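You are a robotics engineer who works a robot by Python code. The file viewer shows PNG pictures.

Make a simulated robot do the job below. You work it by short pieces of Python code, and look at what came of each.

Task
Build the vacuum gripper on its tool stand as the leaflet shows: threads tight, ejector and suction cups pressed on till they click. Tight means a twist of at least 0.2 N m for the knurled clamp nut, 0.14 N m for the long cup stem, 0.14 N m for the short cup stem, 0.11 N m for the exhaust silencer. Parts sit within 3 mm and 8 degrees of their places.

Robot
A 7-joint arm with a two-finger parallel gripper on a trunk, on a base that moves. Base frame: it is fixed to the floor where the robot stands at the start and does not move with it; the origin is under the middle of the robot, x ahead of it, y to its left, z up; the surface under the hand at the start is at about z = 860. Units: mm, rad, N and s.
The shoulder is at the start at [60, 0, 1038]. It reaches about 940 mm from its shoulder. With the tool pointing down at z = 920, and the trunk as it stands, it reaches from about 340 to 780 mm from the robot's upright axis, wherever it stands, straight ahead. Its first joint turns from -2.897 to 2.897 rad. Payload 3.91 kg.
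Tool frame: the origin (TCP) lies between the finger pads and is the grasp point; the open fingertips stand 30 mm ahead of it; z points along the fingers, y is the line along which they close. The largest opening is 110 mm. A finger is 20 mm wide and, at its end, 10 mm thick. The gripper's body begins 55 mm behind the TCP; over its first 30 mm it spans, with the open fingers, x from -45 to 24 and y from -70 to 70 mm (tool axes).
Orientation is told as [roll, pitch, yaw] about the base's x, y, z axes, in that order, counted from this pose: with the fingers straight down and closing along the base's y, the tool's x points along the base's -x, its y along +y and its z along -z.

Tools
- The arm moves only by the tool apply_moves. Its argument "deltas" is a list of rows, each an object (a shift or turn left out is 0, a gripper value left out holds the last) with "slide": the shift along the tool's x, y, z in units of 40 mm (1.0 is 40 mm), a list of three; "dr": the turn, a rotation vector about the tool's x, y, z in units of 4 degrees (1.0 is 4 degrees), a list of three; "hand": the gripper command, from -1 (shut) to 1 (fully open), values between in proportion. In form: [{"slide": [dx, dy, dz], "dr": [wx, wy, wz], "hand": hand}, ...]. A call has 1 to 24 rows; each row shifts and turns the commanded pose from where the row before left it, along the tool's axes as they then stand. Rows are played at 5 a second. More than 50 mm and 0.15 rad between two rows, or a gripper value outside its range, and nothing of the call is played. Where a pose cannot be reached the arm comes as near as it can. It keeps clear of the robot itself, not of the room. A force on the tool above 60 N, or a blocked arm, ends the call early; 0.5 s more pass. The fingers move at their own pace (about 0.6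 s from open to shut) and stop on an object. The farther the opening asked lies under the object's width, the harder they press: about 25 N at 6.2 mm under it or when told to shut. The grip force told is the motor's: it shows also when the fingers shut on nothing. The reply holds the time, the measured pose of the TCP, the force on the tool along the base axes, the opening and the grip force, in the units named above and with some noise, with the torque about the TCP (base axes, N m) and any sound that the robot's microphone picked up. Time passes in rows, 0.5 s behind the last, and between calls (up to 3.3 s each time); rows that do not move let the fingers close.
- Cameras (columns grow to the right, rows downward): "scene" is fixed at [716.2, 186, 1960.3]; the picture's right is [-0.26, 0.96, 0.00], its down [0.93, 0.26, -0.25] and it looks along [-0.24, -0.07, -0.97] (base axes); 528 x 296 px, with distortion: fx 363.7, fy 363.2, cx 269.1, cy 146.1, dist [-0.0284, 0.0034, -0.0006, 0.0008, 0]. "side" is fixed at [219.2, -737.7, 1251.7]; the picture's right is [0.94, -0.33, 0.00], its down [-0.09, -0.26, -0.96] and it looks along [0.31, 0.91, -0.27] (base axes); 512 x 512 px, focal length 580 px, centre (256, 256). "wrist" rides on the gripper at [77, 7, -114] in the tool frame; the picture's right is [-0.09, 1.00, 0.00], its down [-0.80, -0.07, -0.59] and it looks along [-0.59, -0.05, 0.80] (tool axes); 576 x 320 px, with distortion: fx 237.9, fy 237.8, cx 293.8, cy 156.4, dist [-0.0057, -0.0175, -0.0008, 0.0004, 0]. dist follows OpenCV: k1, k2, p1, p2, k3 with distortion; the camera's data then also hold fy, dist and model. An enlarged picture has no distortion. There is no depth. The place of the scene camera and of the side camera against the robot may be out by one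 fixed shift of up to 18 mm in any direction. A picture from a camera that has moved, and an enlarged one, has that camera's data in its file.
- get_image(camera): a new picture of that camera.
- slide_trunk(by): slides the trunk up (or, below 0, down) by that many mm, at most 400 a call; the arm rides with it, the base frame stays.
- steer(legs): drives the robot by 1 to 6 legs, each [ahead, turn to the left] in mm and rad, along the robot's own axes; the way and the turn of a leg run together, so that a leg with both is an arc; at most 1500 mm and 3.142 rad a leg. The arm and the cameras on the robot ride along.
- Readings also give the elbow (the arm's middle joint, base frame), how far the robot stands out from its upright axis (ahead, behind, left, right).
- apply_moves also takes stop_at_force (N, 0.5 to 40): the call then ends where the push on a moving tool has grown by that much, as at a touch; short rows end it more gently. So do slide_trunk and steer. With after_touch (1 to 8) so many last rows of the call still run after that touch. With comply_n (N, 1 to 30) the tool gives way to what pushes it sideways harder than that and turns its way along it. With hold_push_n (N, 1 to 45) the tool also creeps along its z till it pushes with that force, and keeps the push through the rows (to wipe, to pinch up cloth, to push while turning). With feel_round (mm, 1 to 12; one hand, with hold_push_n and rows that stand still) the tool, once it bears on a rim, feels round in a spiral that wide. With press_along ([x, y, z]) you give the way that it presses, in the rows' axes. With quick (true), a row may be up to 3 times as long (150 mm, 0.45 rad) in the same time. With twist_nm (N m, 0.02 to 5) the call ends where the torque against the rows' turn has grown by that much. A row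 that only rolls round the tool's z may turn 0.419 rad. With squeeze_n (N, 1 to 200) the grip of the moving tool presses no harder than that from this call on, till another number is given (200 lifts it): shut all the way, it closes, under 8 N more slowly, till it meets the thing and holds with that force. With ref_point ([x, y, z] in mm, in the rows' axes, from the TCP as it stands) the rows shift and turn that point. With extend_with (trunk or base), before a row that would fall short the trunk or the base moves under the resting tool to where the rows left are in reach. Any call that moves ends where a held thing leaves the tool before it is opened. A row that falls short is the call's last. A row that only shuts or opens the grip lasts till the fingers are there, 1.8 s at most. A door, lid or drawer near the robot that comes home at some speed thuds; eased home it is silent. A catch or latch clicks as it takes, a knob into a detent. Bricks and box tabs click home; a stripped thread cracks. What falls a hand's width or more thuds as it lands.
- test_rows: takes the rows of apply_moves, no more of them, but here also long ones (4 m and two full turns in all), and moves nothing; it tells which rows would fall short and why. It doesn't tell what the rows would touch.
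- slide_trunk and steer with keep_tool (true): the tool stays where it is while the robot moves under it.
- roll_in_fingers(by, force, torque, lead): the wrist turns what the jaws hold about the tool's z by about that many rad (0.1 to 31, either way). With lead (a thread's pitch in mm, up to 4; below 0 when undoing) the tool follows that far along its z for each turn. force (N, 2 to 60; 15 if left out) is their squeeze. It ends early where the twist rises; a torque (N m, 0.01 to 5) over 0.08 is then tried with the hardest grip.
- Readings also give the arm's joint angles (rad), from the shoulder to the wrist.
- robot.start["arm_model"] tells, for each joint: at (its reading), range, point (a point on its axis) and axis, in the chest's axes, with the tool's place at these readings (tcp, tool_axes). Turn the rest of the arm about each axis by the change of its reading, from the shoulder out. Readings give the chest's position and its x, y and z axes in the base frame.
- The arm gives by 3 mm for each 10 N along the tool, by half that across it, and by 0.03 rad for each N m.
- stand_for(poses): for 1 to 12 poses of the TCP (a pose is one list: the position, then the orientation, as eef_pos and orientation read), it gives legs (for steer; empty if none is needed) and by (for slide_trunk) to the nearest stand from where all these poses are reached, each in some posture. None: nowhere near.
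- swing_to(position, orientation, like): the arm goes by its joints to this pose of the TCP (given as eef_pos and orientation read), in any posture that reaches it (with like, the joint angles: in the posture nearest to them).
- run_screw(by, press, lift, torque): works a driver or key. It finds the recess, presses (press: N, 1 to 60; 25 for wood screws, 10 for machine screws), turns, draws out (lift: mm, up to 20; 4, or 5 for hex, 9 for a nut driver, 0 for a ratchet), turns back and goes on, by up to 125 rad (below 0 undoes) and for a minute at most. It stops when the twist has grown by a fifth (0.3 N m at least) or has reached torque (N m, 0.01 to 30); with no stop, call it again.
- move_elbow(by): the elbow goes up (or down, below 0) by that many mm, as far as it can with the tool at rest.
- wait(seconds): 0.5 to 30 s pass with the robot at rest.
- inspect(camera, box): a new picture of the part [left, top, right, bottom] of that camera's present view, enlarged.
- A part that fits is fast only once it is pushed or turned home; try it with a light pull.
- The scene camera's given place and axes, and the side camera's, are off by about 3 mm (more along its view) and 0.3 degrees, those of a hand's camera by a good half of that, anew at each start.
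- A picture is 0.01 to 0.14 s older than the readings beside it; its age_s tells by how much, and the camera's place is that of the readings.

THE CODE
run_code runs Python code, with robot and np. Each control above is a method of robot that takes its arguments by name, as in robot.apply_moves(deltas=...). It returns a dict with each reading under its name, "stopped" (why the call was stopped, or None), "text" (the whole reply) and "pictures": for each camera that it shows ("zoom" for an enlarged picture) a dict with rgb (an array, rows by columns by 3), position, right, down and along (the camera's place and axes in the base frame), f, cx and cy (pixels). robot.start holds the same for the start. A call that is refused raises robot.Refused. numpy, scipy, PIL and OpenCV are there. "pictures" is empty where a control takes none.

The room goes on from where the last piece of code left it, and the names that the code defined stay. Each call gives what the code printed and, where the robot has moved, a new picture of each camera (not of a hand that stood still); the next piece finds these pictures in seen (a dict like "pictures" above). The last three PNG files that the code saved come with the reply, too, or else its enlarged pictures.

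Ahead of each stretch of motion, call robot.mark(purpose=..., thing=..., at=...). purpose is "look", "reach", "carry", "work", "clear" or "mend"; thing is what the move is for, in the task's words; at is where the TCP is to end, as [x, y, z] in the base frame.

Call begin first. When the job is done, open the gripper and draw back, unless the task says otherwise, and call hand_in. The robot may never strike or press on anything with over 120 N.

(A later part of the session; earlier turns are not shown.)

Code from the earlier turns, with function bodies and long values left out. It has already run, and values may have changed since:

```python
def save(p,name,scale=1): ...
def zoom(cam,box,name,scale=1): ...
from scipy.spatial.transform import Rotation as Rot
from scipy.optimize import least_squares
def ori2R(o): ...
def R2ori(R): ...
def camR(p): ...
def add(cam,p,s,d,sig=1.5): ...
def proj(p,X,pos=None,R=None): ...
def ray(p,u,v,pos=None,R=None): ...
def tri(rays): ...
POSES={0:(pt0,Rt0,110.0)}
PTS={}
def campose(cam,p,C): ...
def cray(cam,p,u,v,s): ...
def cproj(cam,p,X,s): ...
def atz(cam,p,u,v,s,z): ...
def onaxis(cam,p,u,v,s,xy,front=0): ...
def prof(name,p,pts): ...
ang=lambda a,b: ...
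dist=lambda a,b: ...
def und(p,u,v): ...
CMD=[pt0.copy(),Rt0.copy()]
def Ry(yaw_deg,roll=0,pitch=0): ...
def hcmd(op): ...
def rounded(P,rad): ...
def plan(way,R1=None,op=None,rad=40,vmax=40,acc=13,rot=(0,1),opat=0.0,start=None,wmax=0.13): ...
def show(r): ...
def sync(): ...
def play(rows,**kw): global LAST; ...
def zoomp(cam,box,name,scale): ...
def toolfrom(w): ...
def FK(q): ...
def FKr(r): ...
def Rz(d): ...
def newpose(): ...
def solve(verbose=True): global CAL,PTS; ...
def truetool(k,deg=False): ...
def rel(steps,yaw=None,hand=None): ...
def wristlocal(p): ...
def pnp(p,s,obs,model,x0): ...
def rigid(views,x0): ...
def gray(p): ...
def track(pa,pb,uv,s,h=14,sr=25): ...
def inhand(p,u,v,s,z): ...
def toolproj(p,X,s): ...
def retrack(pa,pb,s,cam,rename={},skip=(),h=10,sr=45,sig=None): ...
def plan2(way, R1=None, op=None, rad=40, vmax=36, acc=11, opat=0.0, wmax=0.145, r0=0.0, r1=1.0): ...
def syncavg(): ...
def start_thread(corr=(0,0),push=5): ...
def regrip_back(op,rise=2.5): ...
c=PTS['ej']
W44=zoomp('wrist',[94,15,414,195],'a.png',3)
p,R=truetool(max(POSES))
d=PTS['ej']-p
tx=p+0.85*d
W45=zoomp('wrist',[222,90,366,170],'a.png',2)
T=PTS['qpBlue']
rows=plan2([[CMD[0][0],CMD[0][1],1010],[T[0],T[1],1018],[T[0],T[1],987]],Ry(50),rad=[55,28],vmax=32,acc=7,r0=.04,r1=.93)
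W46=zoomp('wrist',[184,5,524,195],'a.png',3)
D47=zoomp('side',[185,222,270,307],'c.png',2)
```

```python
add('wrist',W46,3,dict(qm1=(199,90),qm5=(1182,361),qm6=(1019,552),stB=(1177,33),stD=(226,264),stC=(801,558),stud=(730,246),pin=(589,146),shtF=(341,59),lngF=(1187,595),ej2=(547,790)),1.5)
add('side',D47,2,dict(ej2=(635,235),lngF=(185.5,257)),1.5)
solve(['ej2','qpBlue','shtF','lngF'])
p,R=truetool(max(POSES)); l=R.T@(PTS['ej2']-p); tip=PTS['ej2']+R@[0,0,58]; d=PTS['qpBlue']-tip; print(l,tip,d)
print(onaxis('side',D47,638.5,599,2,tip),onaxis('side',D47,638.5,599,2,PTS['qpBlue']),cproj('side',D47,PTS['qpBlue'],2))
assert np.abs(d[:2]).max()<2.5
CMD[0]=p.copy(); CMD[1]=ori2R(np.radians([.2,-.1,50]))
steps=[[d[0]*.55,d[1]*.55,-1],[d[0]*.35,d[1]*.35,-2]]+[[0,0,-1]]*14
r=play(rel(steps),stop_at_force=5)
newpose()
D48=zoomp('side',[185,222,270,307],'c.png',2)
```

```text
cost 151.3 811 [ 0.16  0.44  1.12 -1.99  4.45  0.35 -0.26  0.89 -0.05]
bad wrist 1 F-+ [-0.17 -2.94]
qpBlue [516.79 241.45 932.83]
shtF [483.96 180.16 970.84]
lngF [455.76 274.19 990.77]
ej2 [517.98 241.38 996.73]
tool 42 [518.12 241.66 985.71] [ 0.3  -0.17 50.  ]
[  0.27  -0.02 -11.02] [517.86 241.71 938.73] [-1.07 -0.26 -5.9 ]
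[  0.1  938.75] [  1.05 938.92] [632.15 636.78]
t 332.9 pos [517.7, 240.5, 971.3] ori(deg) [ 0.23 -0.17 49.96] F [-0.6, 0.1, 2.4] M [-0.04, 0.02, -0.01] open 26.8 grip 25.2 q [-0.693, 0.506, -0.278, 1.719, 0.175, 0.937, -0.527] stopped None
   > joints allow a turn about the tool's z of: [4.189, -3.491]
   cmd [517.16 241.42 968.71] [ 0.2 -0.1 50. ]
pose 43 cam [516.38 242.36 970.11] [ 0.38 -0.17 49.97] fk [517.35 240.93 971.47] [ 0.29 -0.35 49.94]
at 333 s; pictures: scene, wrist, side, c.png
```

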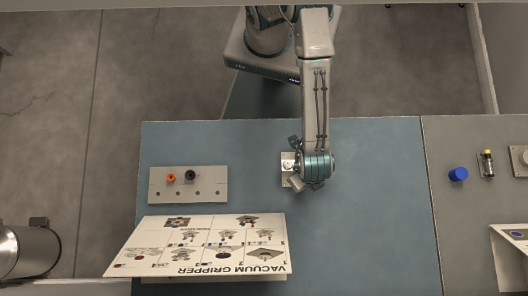

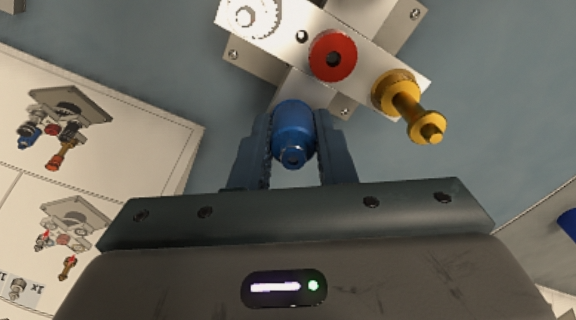

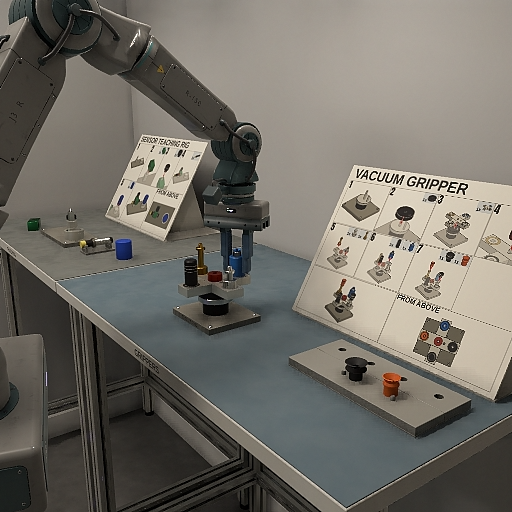

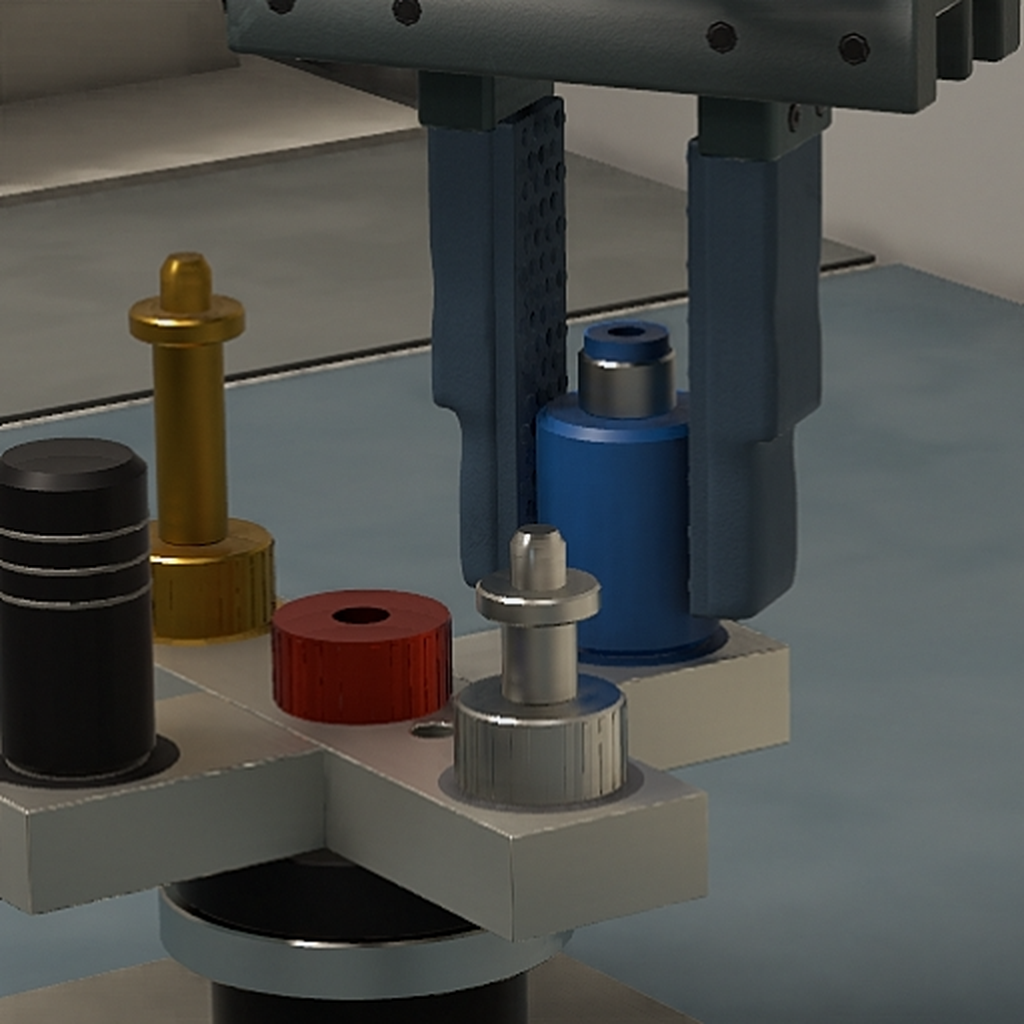

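```python
robot.mark(purpose='work',thing='ejector',at=[516.8,241.4,970])
r=play(rel([[0,0,-.8]]*8)+[{},{}],stop_at_force=24)
D49=zoomp('side',[185,222,270,307],'c.png',2)
print(track(D48,D49,(627,350),2,18,20))
```

```text
t 335.1 pos [517.1, 242.1, 969.5] ori(deg) [ 0.   -0.17 49.85] F [-1.0, -0.9, 15.4] M [-0.12, 0.12, 0.02] open 26.8 grip 24.8 q [-0.693, 0.511, -0.278, 1.717, 0.171, 0.935, -0.525] stopped None
   > mean force: [-0.49, -0.27, 15.66]
   > joints allow a turn about the tool's z of: [4.189, -3.491]
   > heard: snap
   cmd [517.16 241.42 962.31] [ 0.2 -0.1 50. ]
(array([2.47, 5.91]), np.float32(0.9454275))
at 335 s; pictures: scene, wrist, side, c.png
```

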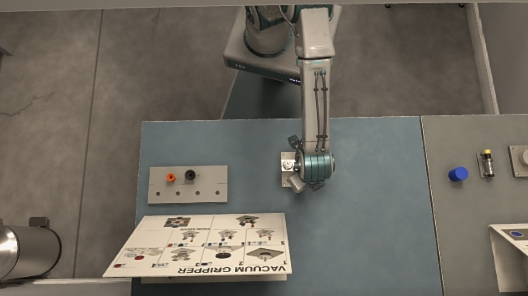

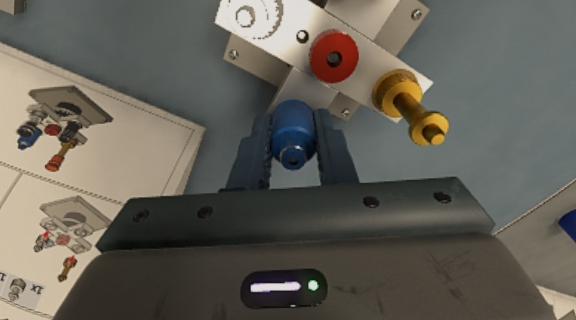

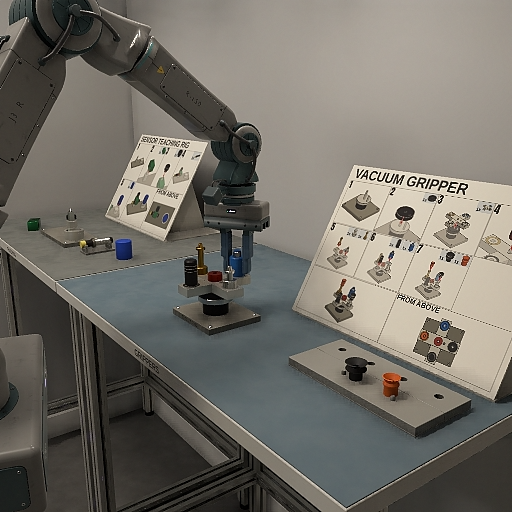

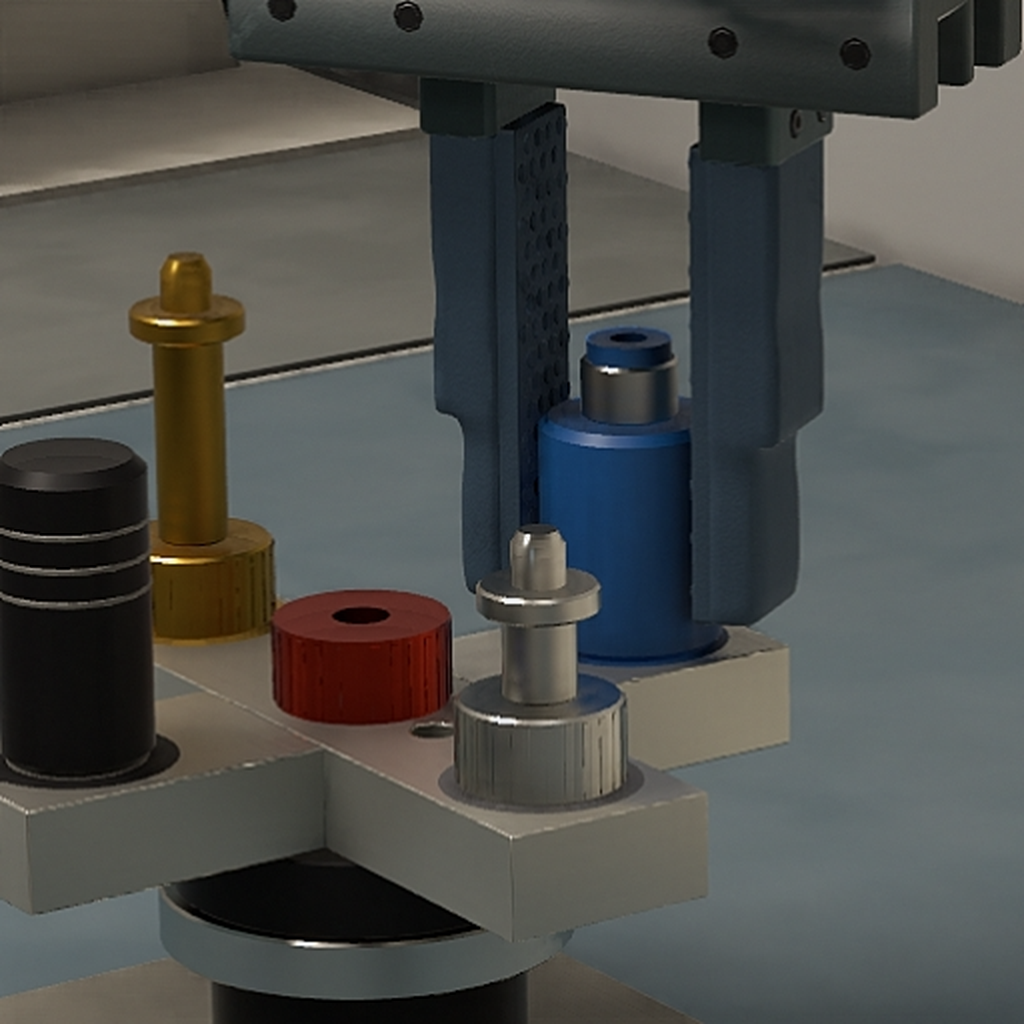

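```python
r=play(rel([[0,0,2],[0,0,2],[0,0,1.5],[0,0,1],[0,0,.8]])+[{},{},{},{}])
D50=zoomp('side',[185,222,270,307],None,2)
print(track(D49,D50,(629,356),2,18,20))
```

```text
t 337.0 pos [517.1, 242.2, 969.5] ori(deg) [ 0.11  0.   49.96] F [-0.3, 0.0, -2.3] M [-0.01, -0.04, 0.0] open 26.8 grip 25.3 q [-0.693, 0.508, -0.278, 1.719, 0.169, 0.937, -0.524] stopped None
   > mean force: [-0.47, -0.33, -2.88]
   > joints allow a turn about the tool's z of: [4.189, -3.491]
   cmd [517.16 241.42 969.61] [ 0.2 -0.1 50. ]
(array([ 0.99, -0.32]), np.float32(0.9705451))
at 337 s; pictures: scene, wrist, side, 280_zoom.png
```

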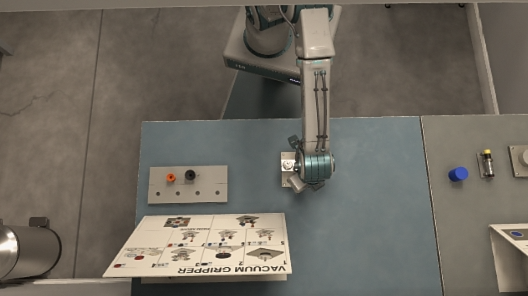

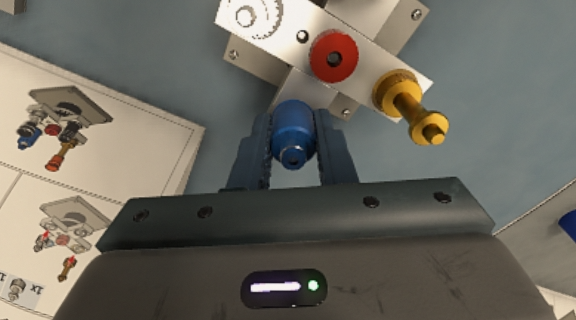

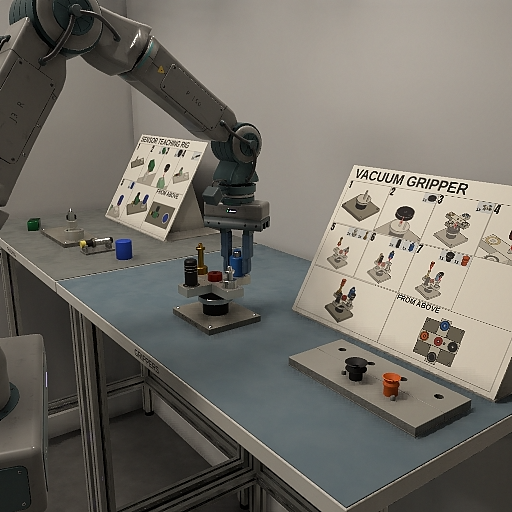

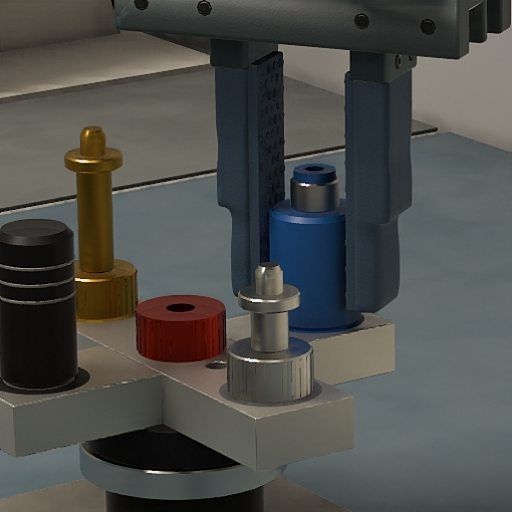

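```python
CMD[0]=np.array([516.9,241.5,970.8]); CMD[1]=ori2R(np.radians([.12,-.05,50]))
robot.mark(purpose='clear',thing='ejector',at=[516.9,241.5,1020])
r=play([dict(hand=hcmd(40))])
c=PTS['ocup']
rows=plan2([[CMD[0][0],CMD[0][1],1040],[c[0],c[1],995],[c[0],c[1],934]],Ry(62),rad=[30,45],r0=.08,r1=.95)
print(len(rows),robot.test_rows(deltas=rows)['text'])
robot.mark(purpose='reach',thing='orange suction cup',at=[c[0],c[1],912])
r=play(rows+[{}])
newpose()
W47=zoomp('wrist',[184,50,454,195],'a.png',3)
D51=zoomp('side',[348,328,433,413],'c.png',2)
for n in ('bcup','ocup','peg1','peg2','rk1'): print(n,cproj('wrist',W47,PTS[n],3))
```

```text
t 337.6 pos [516.7, 241.9, 971.1] ori(deg) [ 0.11  0.   49.96] F [0.4, 0.0, 0.1] M [0.04, -0.02, -0.02] open 40.7 grip 0.0 q [-0.693, 0.508, -0.278, 1.717, 0.168, 0.939, -0.522] stopped None
   > mean force: [-0.45, -0.06, -1.24]
   > joints allow a turn about the tool's z of: [4.189, -3.491]
   cmd [516.9 241.5 970.8] [ 0.12 -0.05 50.  ]
18 every row is in reach
t 341.6 pos [609.1, -145.6, 932.8] ori(deg) [ 0.06  0.29 61.76] F [0.2, 0.9, -0.5] M [0.01, -0.01, -0.05] open 40.7 grip 0.0 q [0.04, 0.682, -0.323, 1.543, 0.243, 0.956, -1.515] stopped None
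   > joints allow a turn about the tool's z of: [5.061, -2.269]
   cmd [ 606.8  -147.11  934.  ] [ 0.  0. 62.]
pose 44 cam [ 608.09 -144.59  933.04] [ 0.16  0.34 61.72] fk [ 609.26 -146.25  933.75] [-0.07  0.21 61.82]
bcup [1094.8   697.67]
ocup [694.46 454.99]
peg1 [1182.75  671.71]
peg2 [665.43 255.97]
rk1 [ 356.79 -386.65]
at 342 s; pictures: scene, wrist, side, a.png, c.png
```

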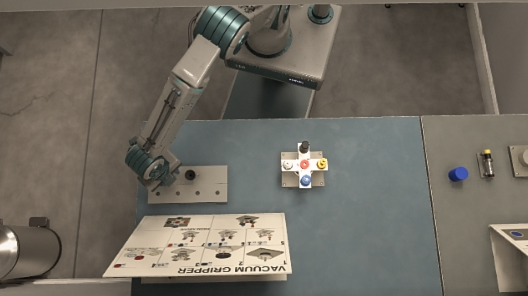

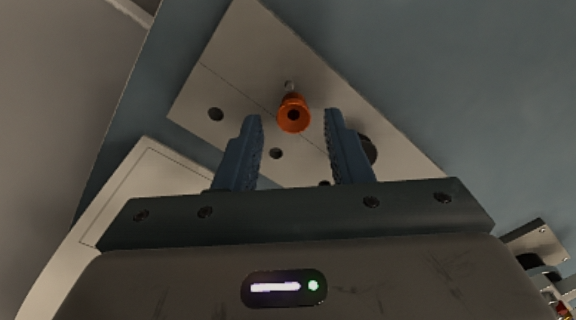

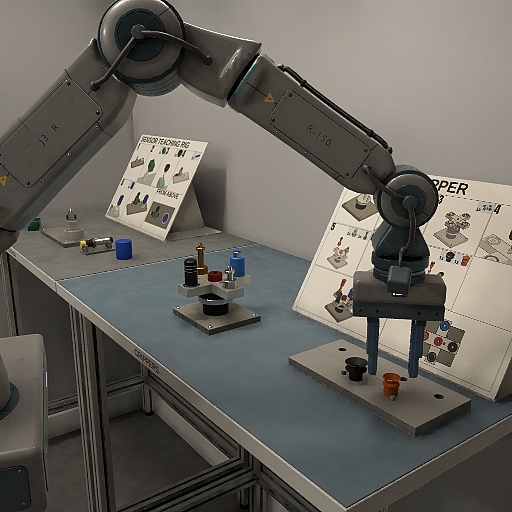

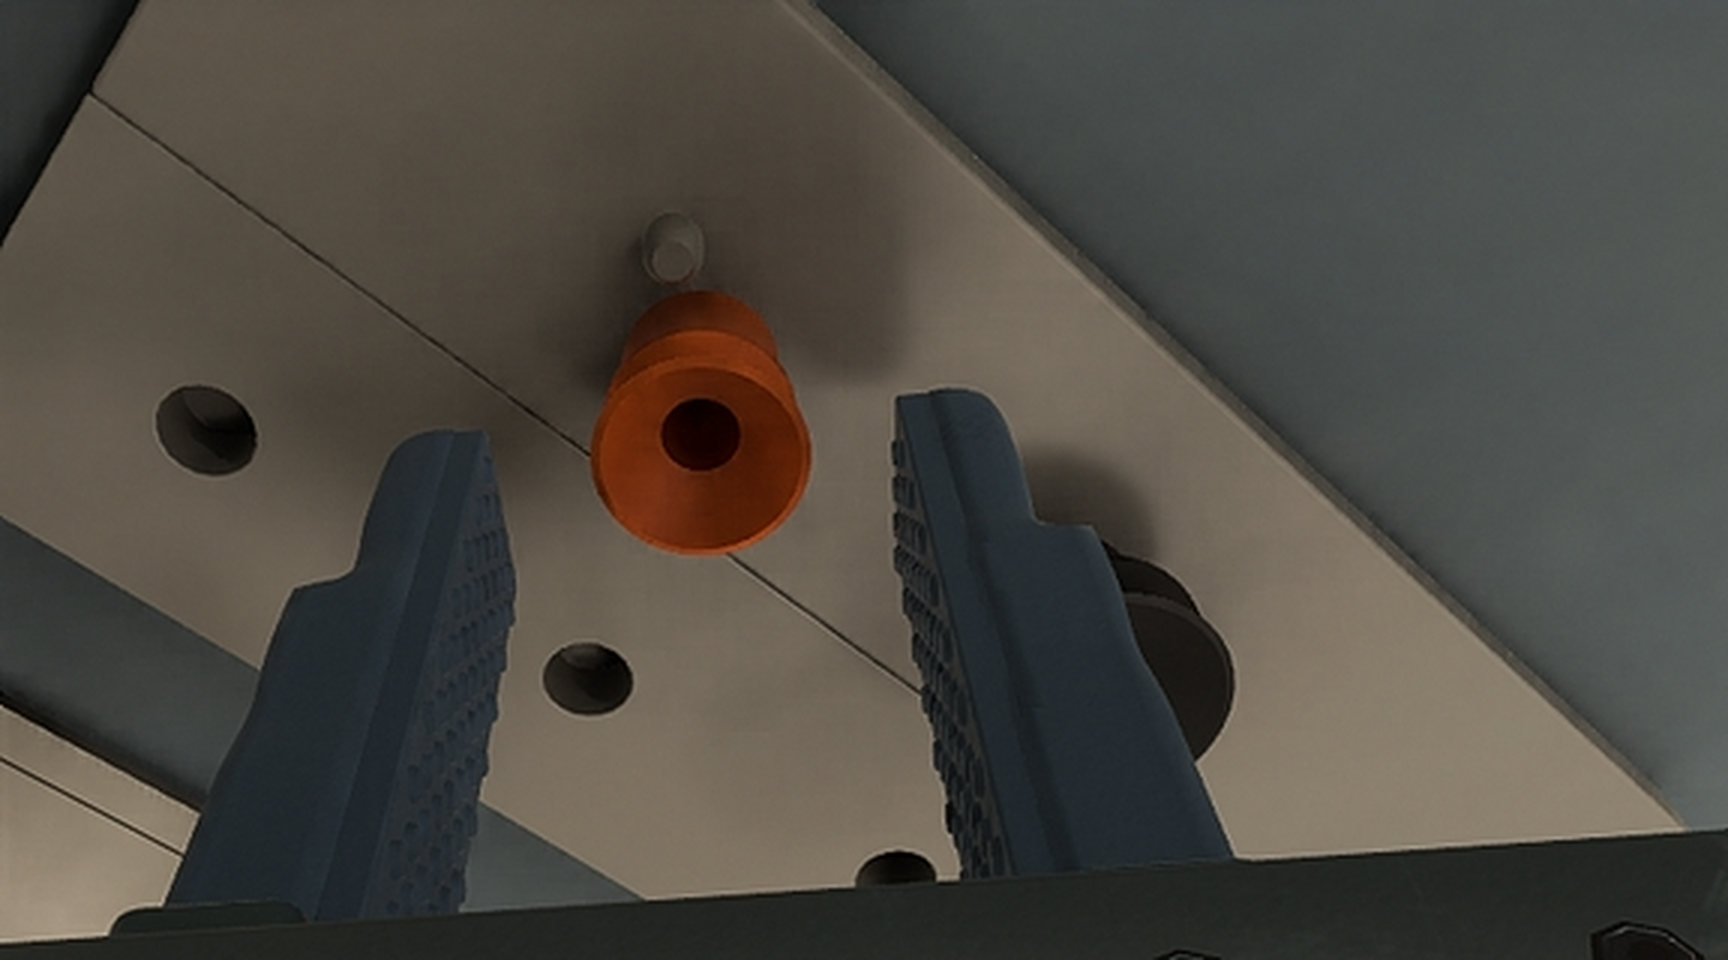

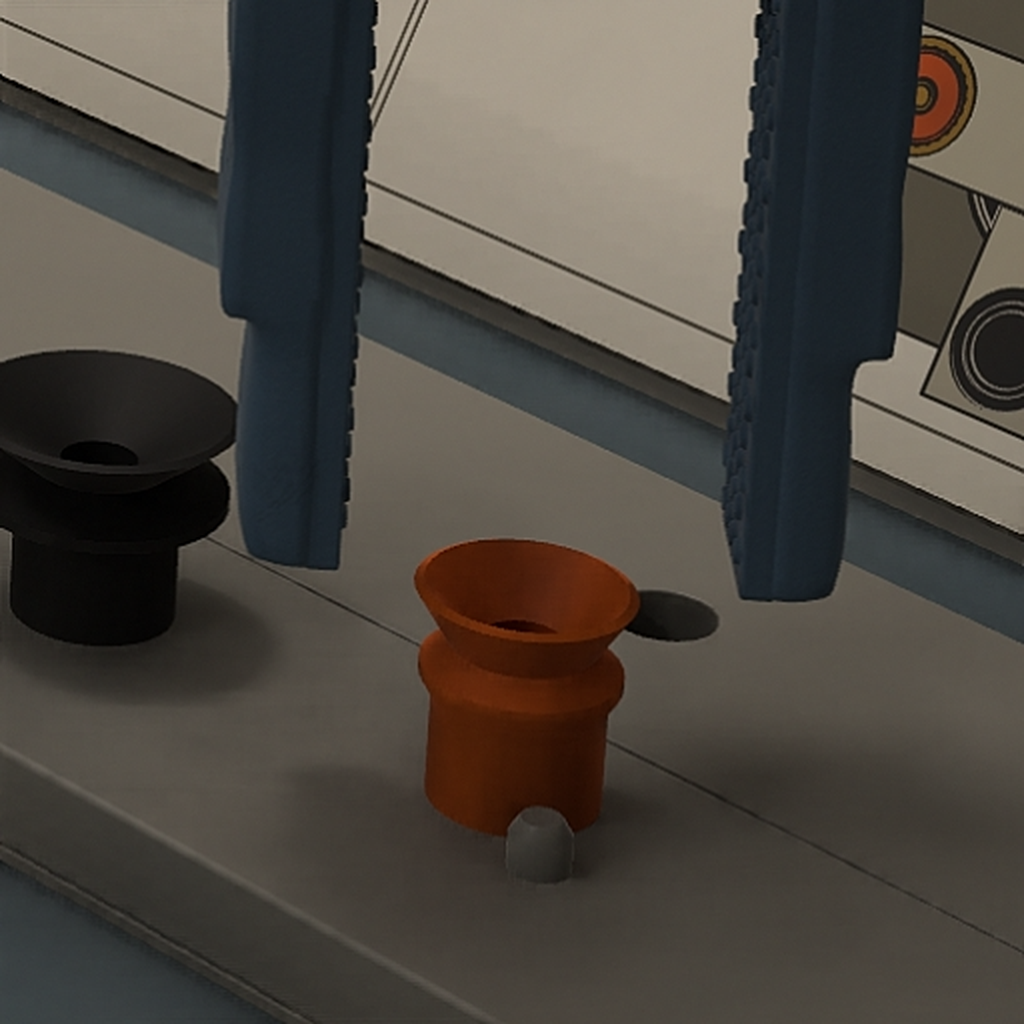

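```python
add('wrist',W47,3,dict(peg2=(672,260)),1.7)
add('wrist',W47,3,dict(ocup=(701,460)),2.5)
add('side',D51,2,{'F++':(339,570),'F+-':(740,601)},2.5)
solve(['ocup','peg2'])
p,R=truetool(max(POSES)); d=PTS['ocup']-p; print(d)
assert np.abs(d[:2]).max()<4
CMD[0]=p.copy(); CMD[1]=ori2R(np.radians([.03,.15,61.9]))
tx=p+0.9*d
r=play(plan([[tx[0],tx[1],910.5]],Ry(62),vmax=10,acc=5)+[dict(hand=-1),{}])
newpose()
W48=zoomp('wrist',[222,85,366,165],'a.png',2)
D52=zoomp('side',[348,328,433,413],'c.png',2)
print(toolproj(W48,[0,0,12],2))
```

```text
cost 155.8 831 [ 0.15  0.45  1.14 -1.97  4.41  0.24 -0.26  0.88 -0.05]
bad wrist 1 F-+ [-0.24 -2.93]
ocup [ 606.89 -147.11  898.7 ]
peg2 [ 601.24 -161.58  879.64]
tool 44 [ 608.49 -145.45  933.01] [ 0.06  0.28 61.77]
[ -1.6   -1.65 -34.31]
t 343.5 pos [605.3, -149.3, 910.8] ori(deg) [-0.29  0.   62.34] F [-0.6, 0.4, 0.0] M [0.01, -0.01, -0.02] open 22.1 grip 24.8 q [0.058, 0.705, -0.305, 1.574, 0.251, 0.895, -1.538] stopped None
   > mean force: [0.21, 0.06, 0.58]
   > joints allow a turn about the tool's z of: [5.061, -2.269]
   cmd [ 607.05 -146.94  910.5 ] [ 0.  0. 62.]
pose 45 cam [ 605.58 -146.75  910.79] [-0.32 -0.02 62.33] fk [ 605.87 -149.45  910.59] [-0.36 -0.01 62.28]
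[571.83 430.45]
at 344 s; pictures: scene, wrist, side, a.png, c.png
```

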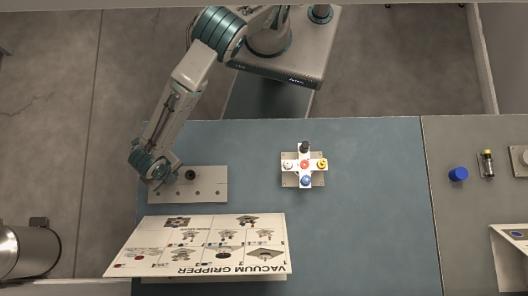

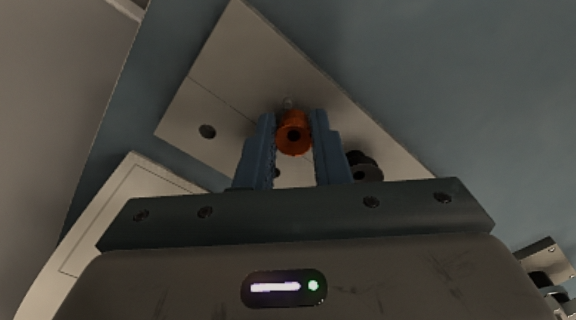

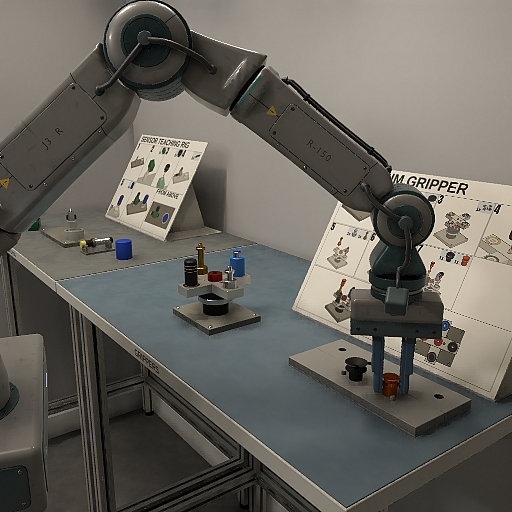

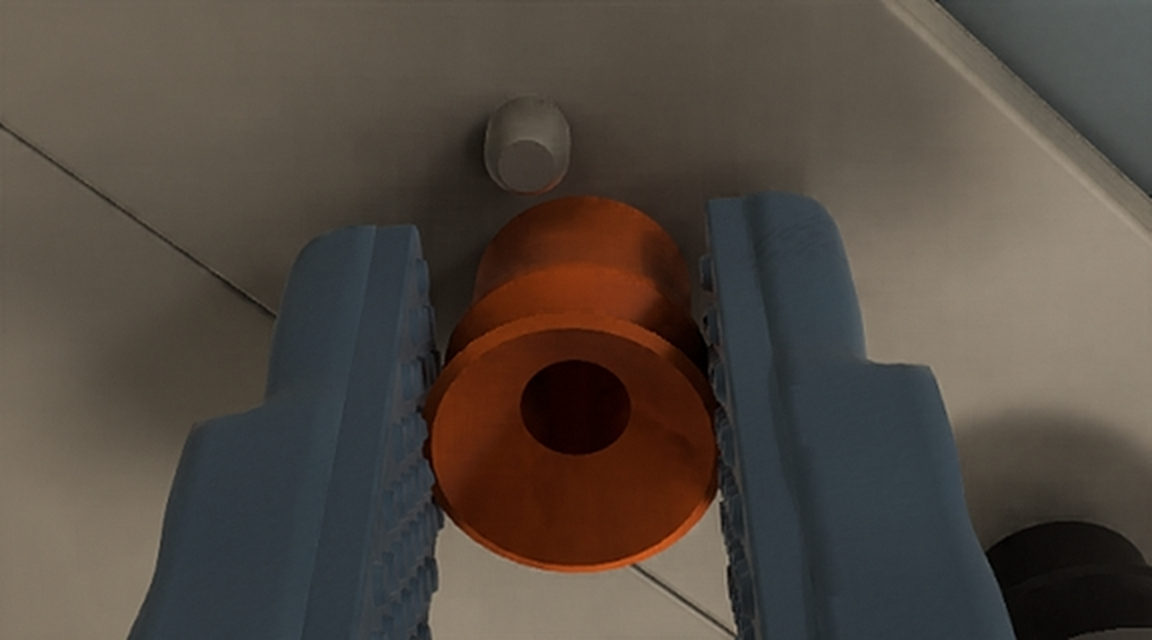

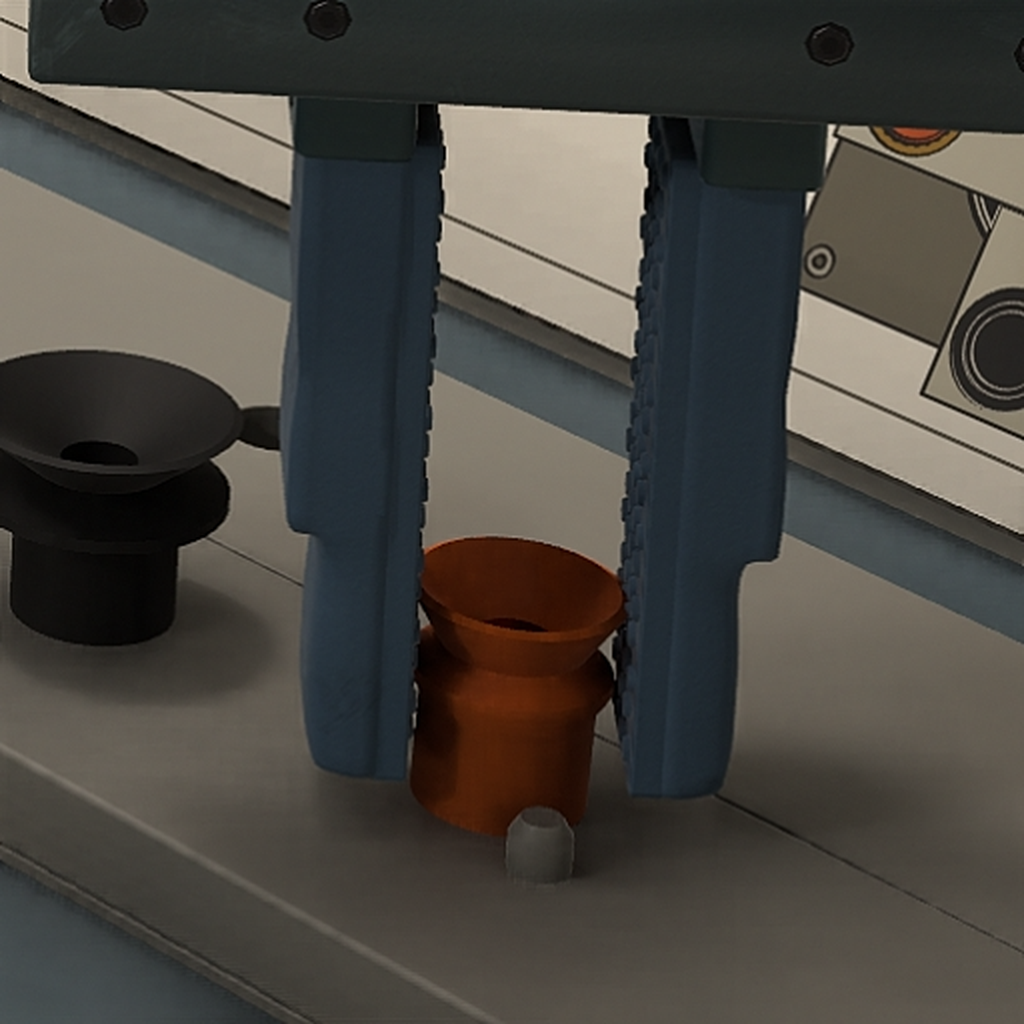

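```python
print(inhand(W48,575.5,407,2,18),inhand(W48,588,195,2,37),inhand(W48,574,573,2,12))
CMD[0]=np.array([606.0,-147.8,910.7]); CMD[1]=ori2R(np.radians([-.18,.0,62.15]))
T=PTS['lngF']-Ry(66)@np.array([-1.0,1.0,0])
robot.mark(purpose='carry',thing='orange suction cup',at=[T[0],T[1],1020])
rows=plan2([[CMD[0][0],CMD[0][1],1015],[T[0],T[1],1064],[T[0],T[1],1033]],Ry(66),rad=[65,30],vmax=34,acc=7,r0=.1,r1=.9)
print(len(rows))
r=play(rows+[{}]*(len(rows)<24))
newpose()
W49=zoomp('wrist',[124,5,424,175],'a.png',3)
D53=zoomp('side',[158,195,243,280],'c.png',2)
W50=zoomp('wrist',[222,85,366,165],'b.png',2)
for n in ('lngF','qm1','qm2','qm3','qm4','qm5','qm7','qm8','stA','stB','stD','stud','shtF'): print(n,cproj('wrist',W49,PTS[n],3))
```

```text
[-1.56  0.16 18.  ] [ 7.87  2.1  37.  ] [-13.67  -1.04  12.  ]
22
t 348.4 pos [454.5, 271.3, 1034.7] ori(deg) [ 0.06 -0.11 65.78] F [-0.6, -0.1, -0.2] M [0.0, -0.04, 0.02] open 22.1 grip 25.3 q [-0.724, 0.332, -0.152, 1.777, 0.059, 1.037, -0.597] stopped None
   > joints allow a turn about the tool's z of: [4.538, -2.618]
   cmd [ 456.27  272.87 1033.  ] [ 0.  0. 66.]
pose 46 cam [ 453.83  272.48 1035.05] [ 0.18 -0.04 65.71] fk [ 455.25  270.47 1034.43] [ 0.06 -0.04 65.73]
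lngF [970.29 643.61]
qm1 [274.81   1.38]
qm2 [ 399.98 -227.37]
qm3 [ 961.07 -238.36]
qm4 [1137.43  -20.62]
qm5 [1116.9   484.69]
qm7 [585.46 622.94]
qm8 [416.95 497.64]
stA [ 676.31 -417.56]
stB [1222.81  218.32]
stD [332.37 160.16]
stud [729.21 276.85]
shtF [347.34  24.72]
at 348 s; pictures: scene, wrist, side, a.png, c.png, b.png
```

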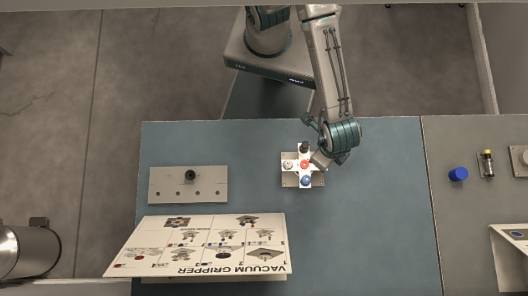

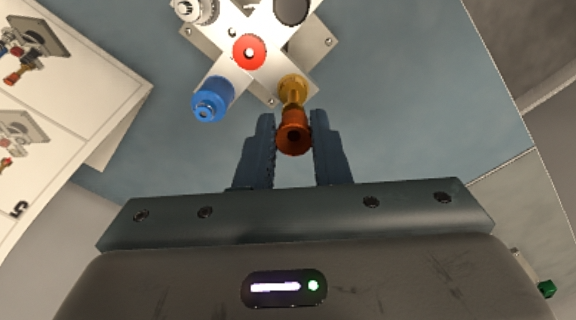

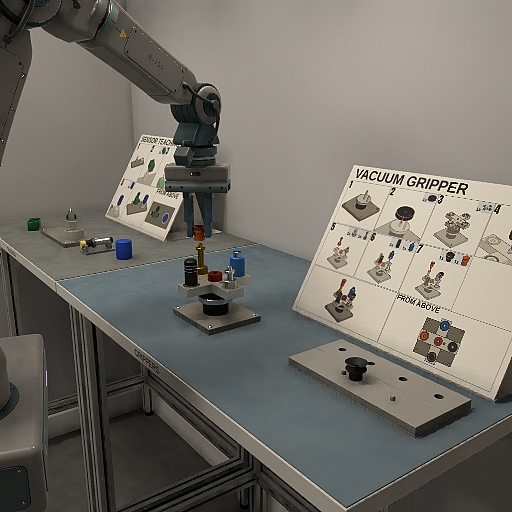

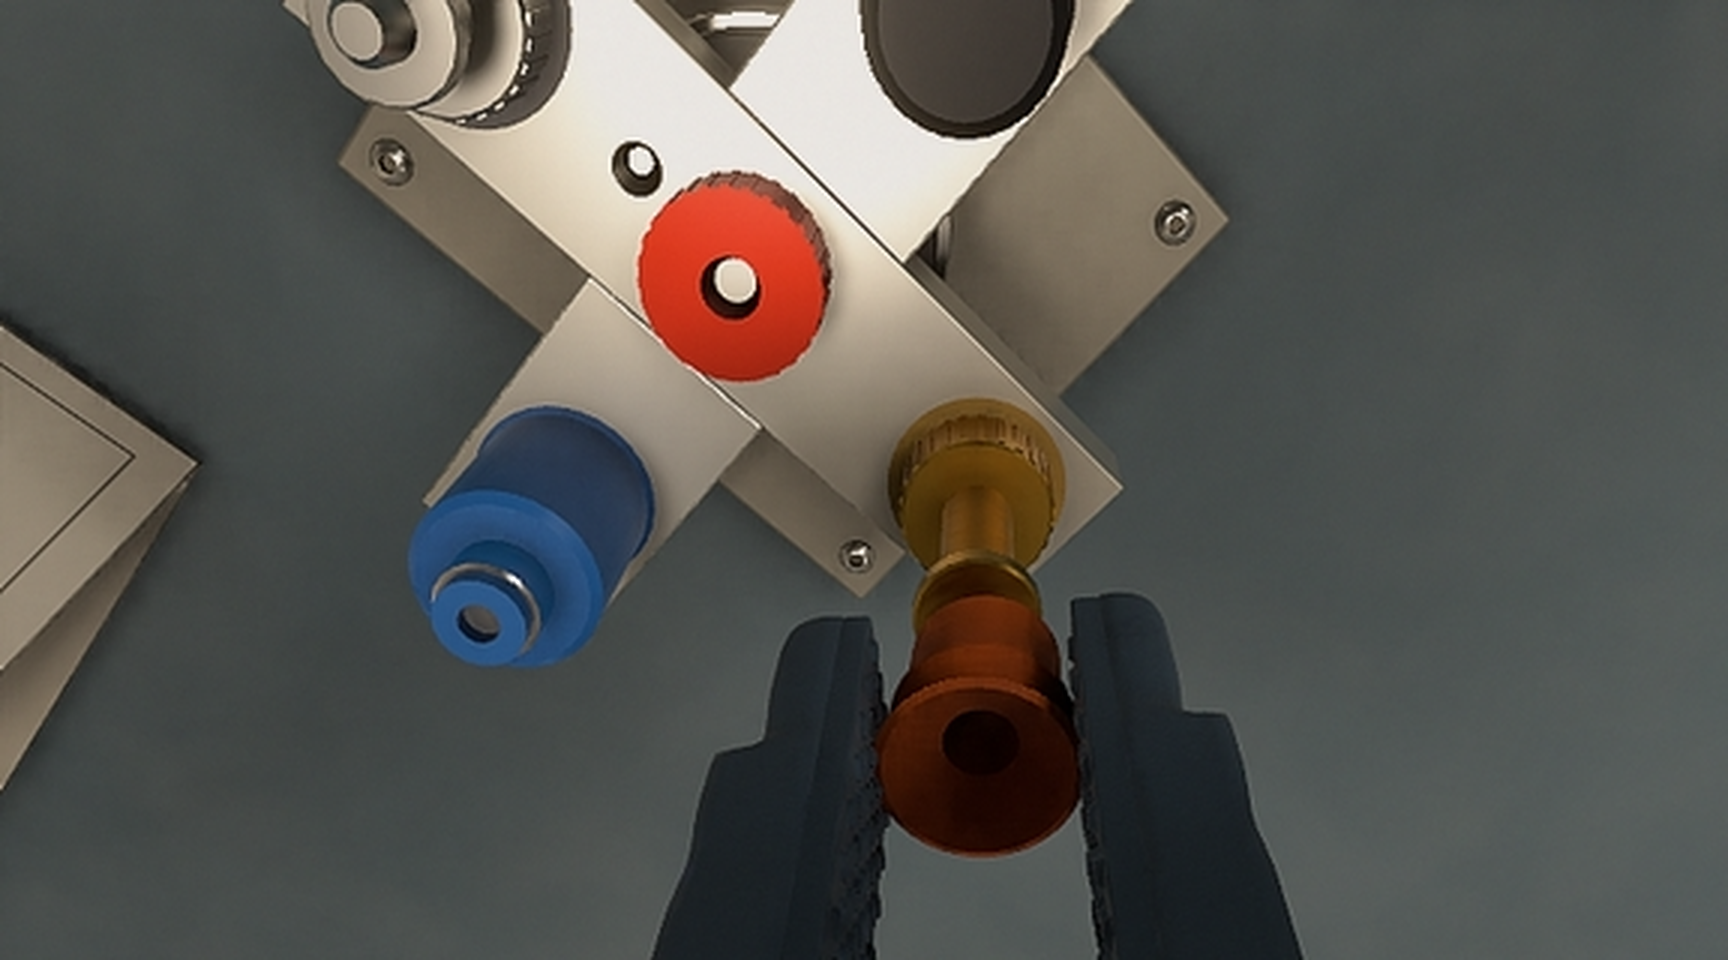

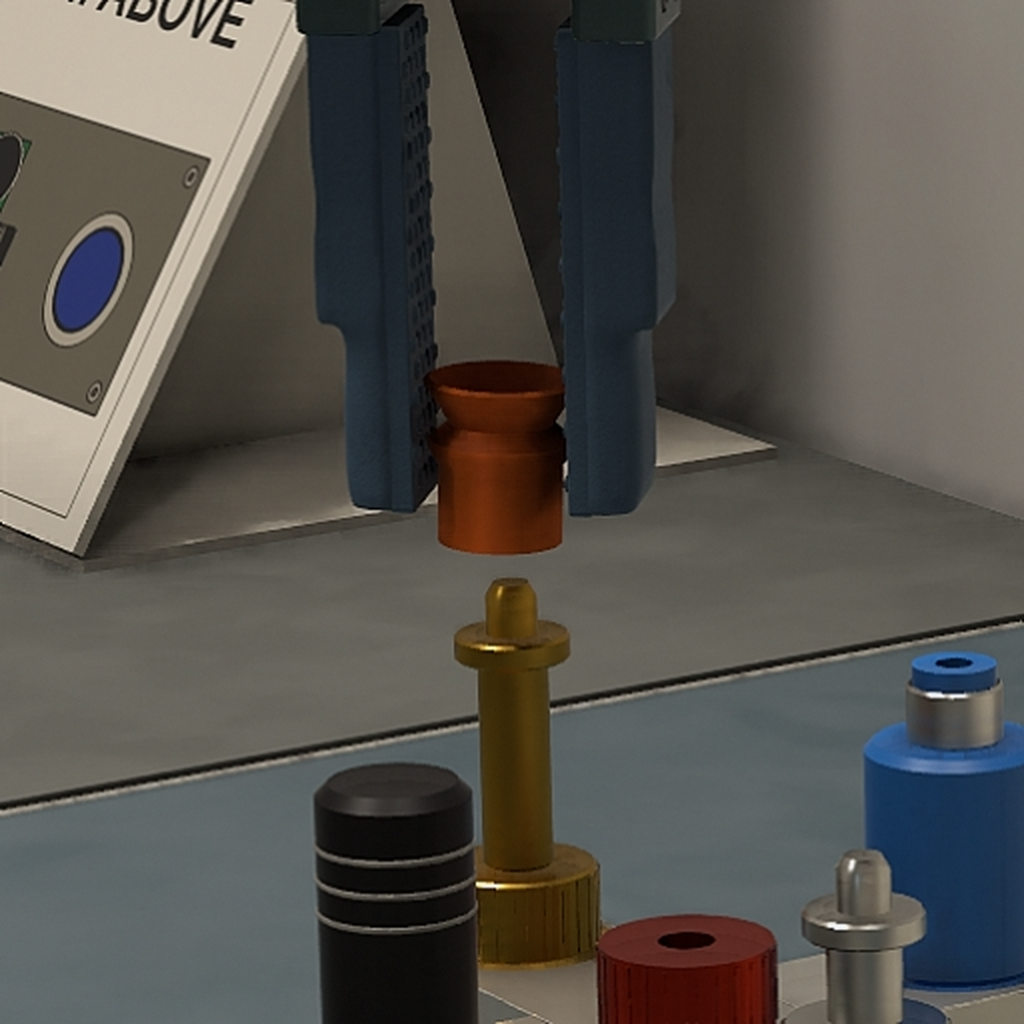

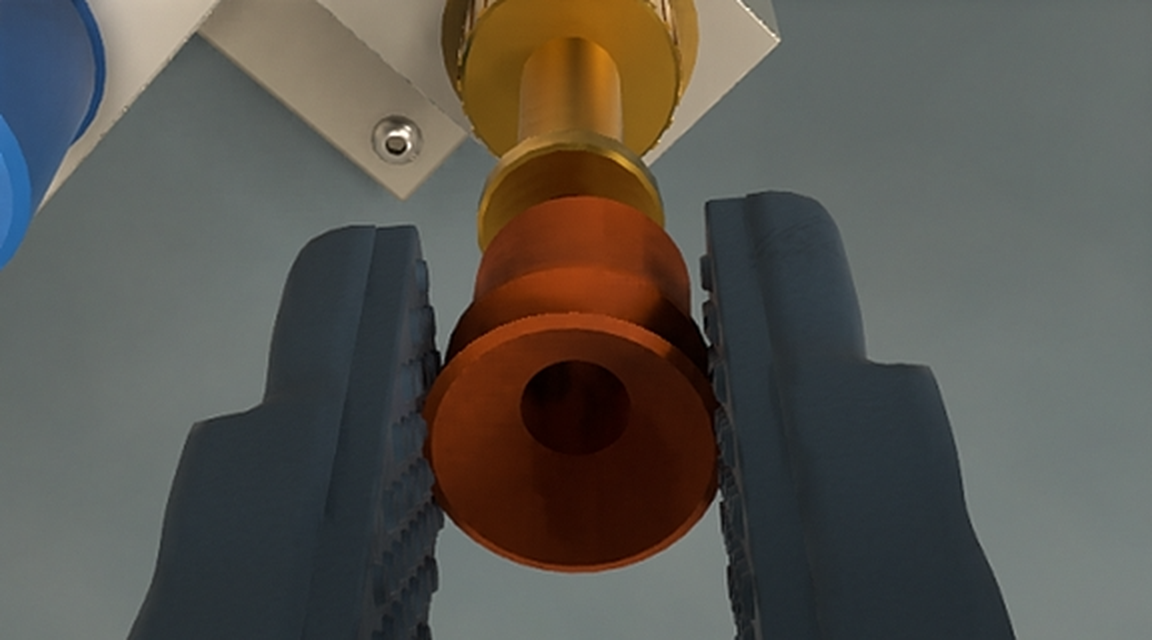

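```python
add('wrist',W49,3,dict(qm5=(1123,488),qm8=(423,499),stB=(1230,220),stD=(338,162),stC=(863,597),stud=(736,280),pin=(641,161),shtF=(355,29),ejF=(479,623)),1.5)
add('side',D53,2,dict(ejF=(954,662)),1.5)
solve(['lngF','ejF'])
th=np.linspace(0,2*np.pi,1441)
def cupfit(obs,x0):
    def f(x):
        Q=Rot.from_rotvec(np.radians([x[3],x[4],0])).as_matrix(); r=[]
        for cam,p,s,h,rad,pts in obs:
            if rad==0: r+=list(cproj(cam,p,x[:3]+Q@[0,0,h],s)-pts[0]); continue
            C=cproj(cam,p,x[:3]+np.c_[rad*np.cos(th),rad*np.sin(th),h+0*th]@Q.T,s)
            for q in pts:
                i=np.linalg.norm(C[:-1]-q,axis=1).argmin(); t=C[i+1]-C[i]; t/=np.linalg.norm(t); e=np.array(q)-C[i]; r.append(e[0]*t[1]-e[1]*t[0])
        return np.array(r)
    o=least_squares(f,x0,diff_step=None,x_scale=1.0); print('cup',o.x,o.fun.round(1)); return o.x
p,R=truetool(max(POSES))
x=cupfit([('wrist',W50,2,19,0,[(575.5,407)]),('wrist',W50,2,25,12,[(574,573),(480,545),(680,532)]),('wrist',W50,2,0,9.5,[(586,195),(520,215),(655,222),(484,258),(684,260)]),
 ('side',D53,2,0,9.5,[(439,541),(563,541),(501,555)]),('side',D53,2,25,12,[(499,361),(499,393)])],np.r_[p+R@[-1.5,1,37],0,0])
print(PTS['lngF']-x[:3],R.T@(x[:3]-p))
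```

```text
cost 160.1 860 [ 0.15  0.46  1.15 -1.93  4.38  0.27 -0.26  0.88 -0.05]
bad wrist 1 F-+ [-0.24 -2.93]
lngF [455.78 274.19 990.75]
ejF [516.77 241.32 980.81]
tool 46 [ 454.43  271.64 1034.6 ] [ 0.09 -0.08 65.72]
cup [454.12 273.37 998.12   1.55   2.39] [-1.9  0.4 -0.6  0.2  3.6 -0.7  1.5  0.8  1.5  0.7 -0.3 -1.7 -1.2  0.8  4.6]
[ 1.66  0.83 -7.37] [-1.4   0.94 36.48]
at 348 s; pictures: none, as the robot has not moved
```

```python
CMD[0]=p.copy(); CMD[1]=R.copy()
r=play(rel([[.15,.5,-1.3],[.15,.5,-1.7],[.05,.2,-1.3]],yaw=[[-.45,-.7,0],[-.45,-.7,0],[-.3,-.55,0]])+[{}])
newpose()
W51=zoomp('wrist',[124,5,424,175],'a.png',3)
D54=zoomp('side',[158,195,243,280],'c.png',2)
for n in ('qm5','qm8','stB','stD','stC','stud','pin','ejF'): print(n,cproj('wrist',W51,PTS[n],3))
```

```text
t 349.4 pos [455.8, 272.0, 1029.9] ori(deg) [-2.06  0.23 65.66] F [0.3, -0.8, -0.1] M [0.03, -0.01, 0.03] open 22.1 grip 25.1 q [-0.745, 0.333, -0.159, 1.789, 0.024, 1.005, -0.565] stopped None
   > joints allow a turn about the tool's z of: [4.538, -2.618]
   cmd [ 454.78  272.84 1030.3 ] [-2.18  0.21 65.72]
pose 47 cam [ 456.18  273.89 1029.83] [-2.07  0.22 65.72] fk [ 456.65  272.19 1030.39] [-2.12  0.05 65.74]
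qm5 [1152.57  485.22]
qm8 [441.45 487.51]
stB [1270.46  213.11]
stD [368.85 147.16]
stC [888.79 595.02]
stud [757.28 266.22]
pin [663.88 143.23]
ejF [486.51 612.22]
at 349 s; pictures: scene, wrist, side, a.png, c.png
```

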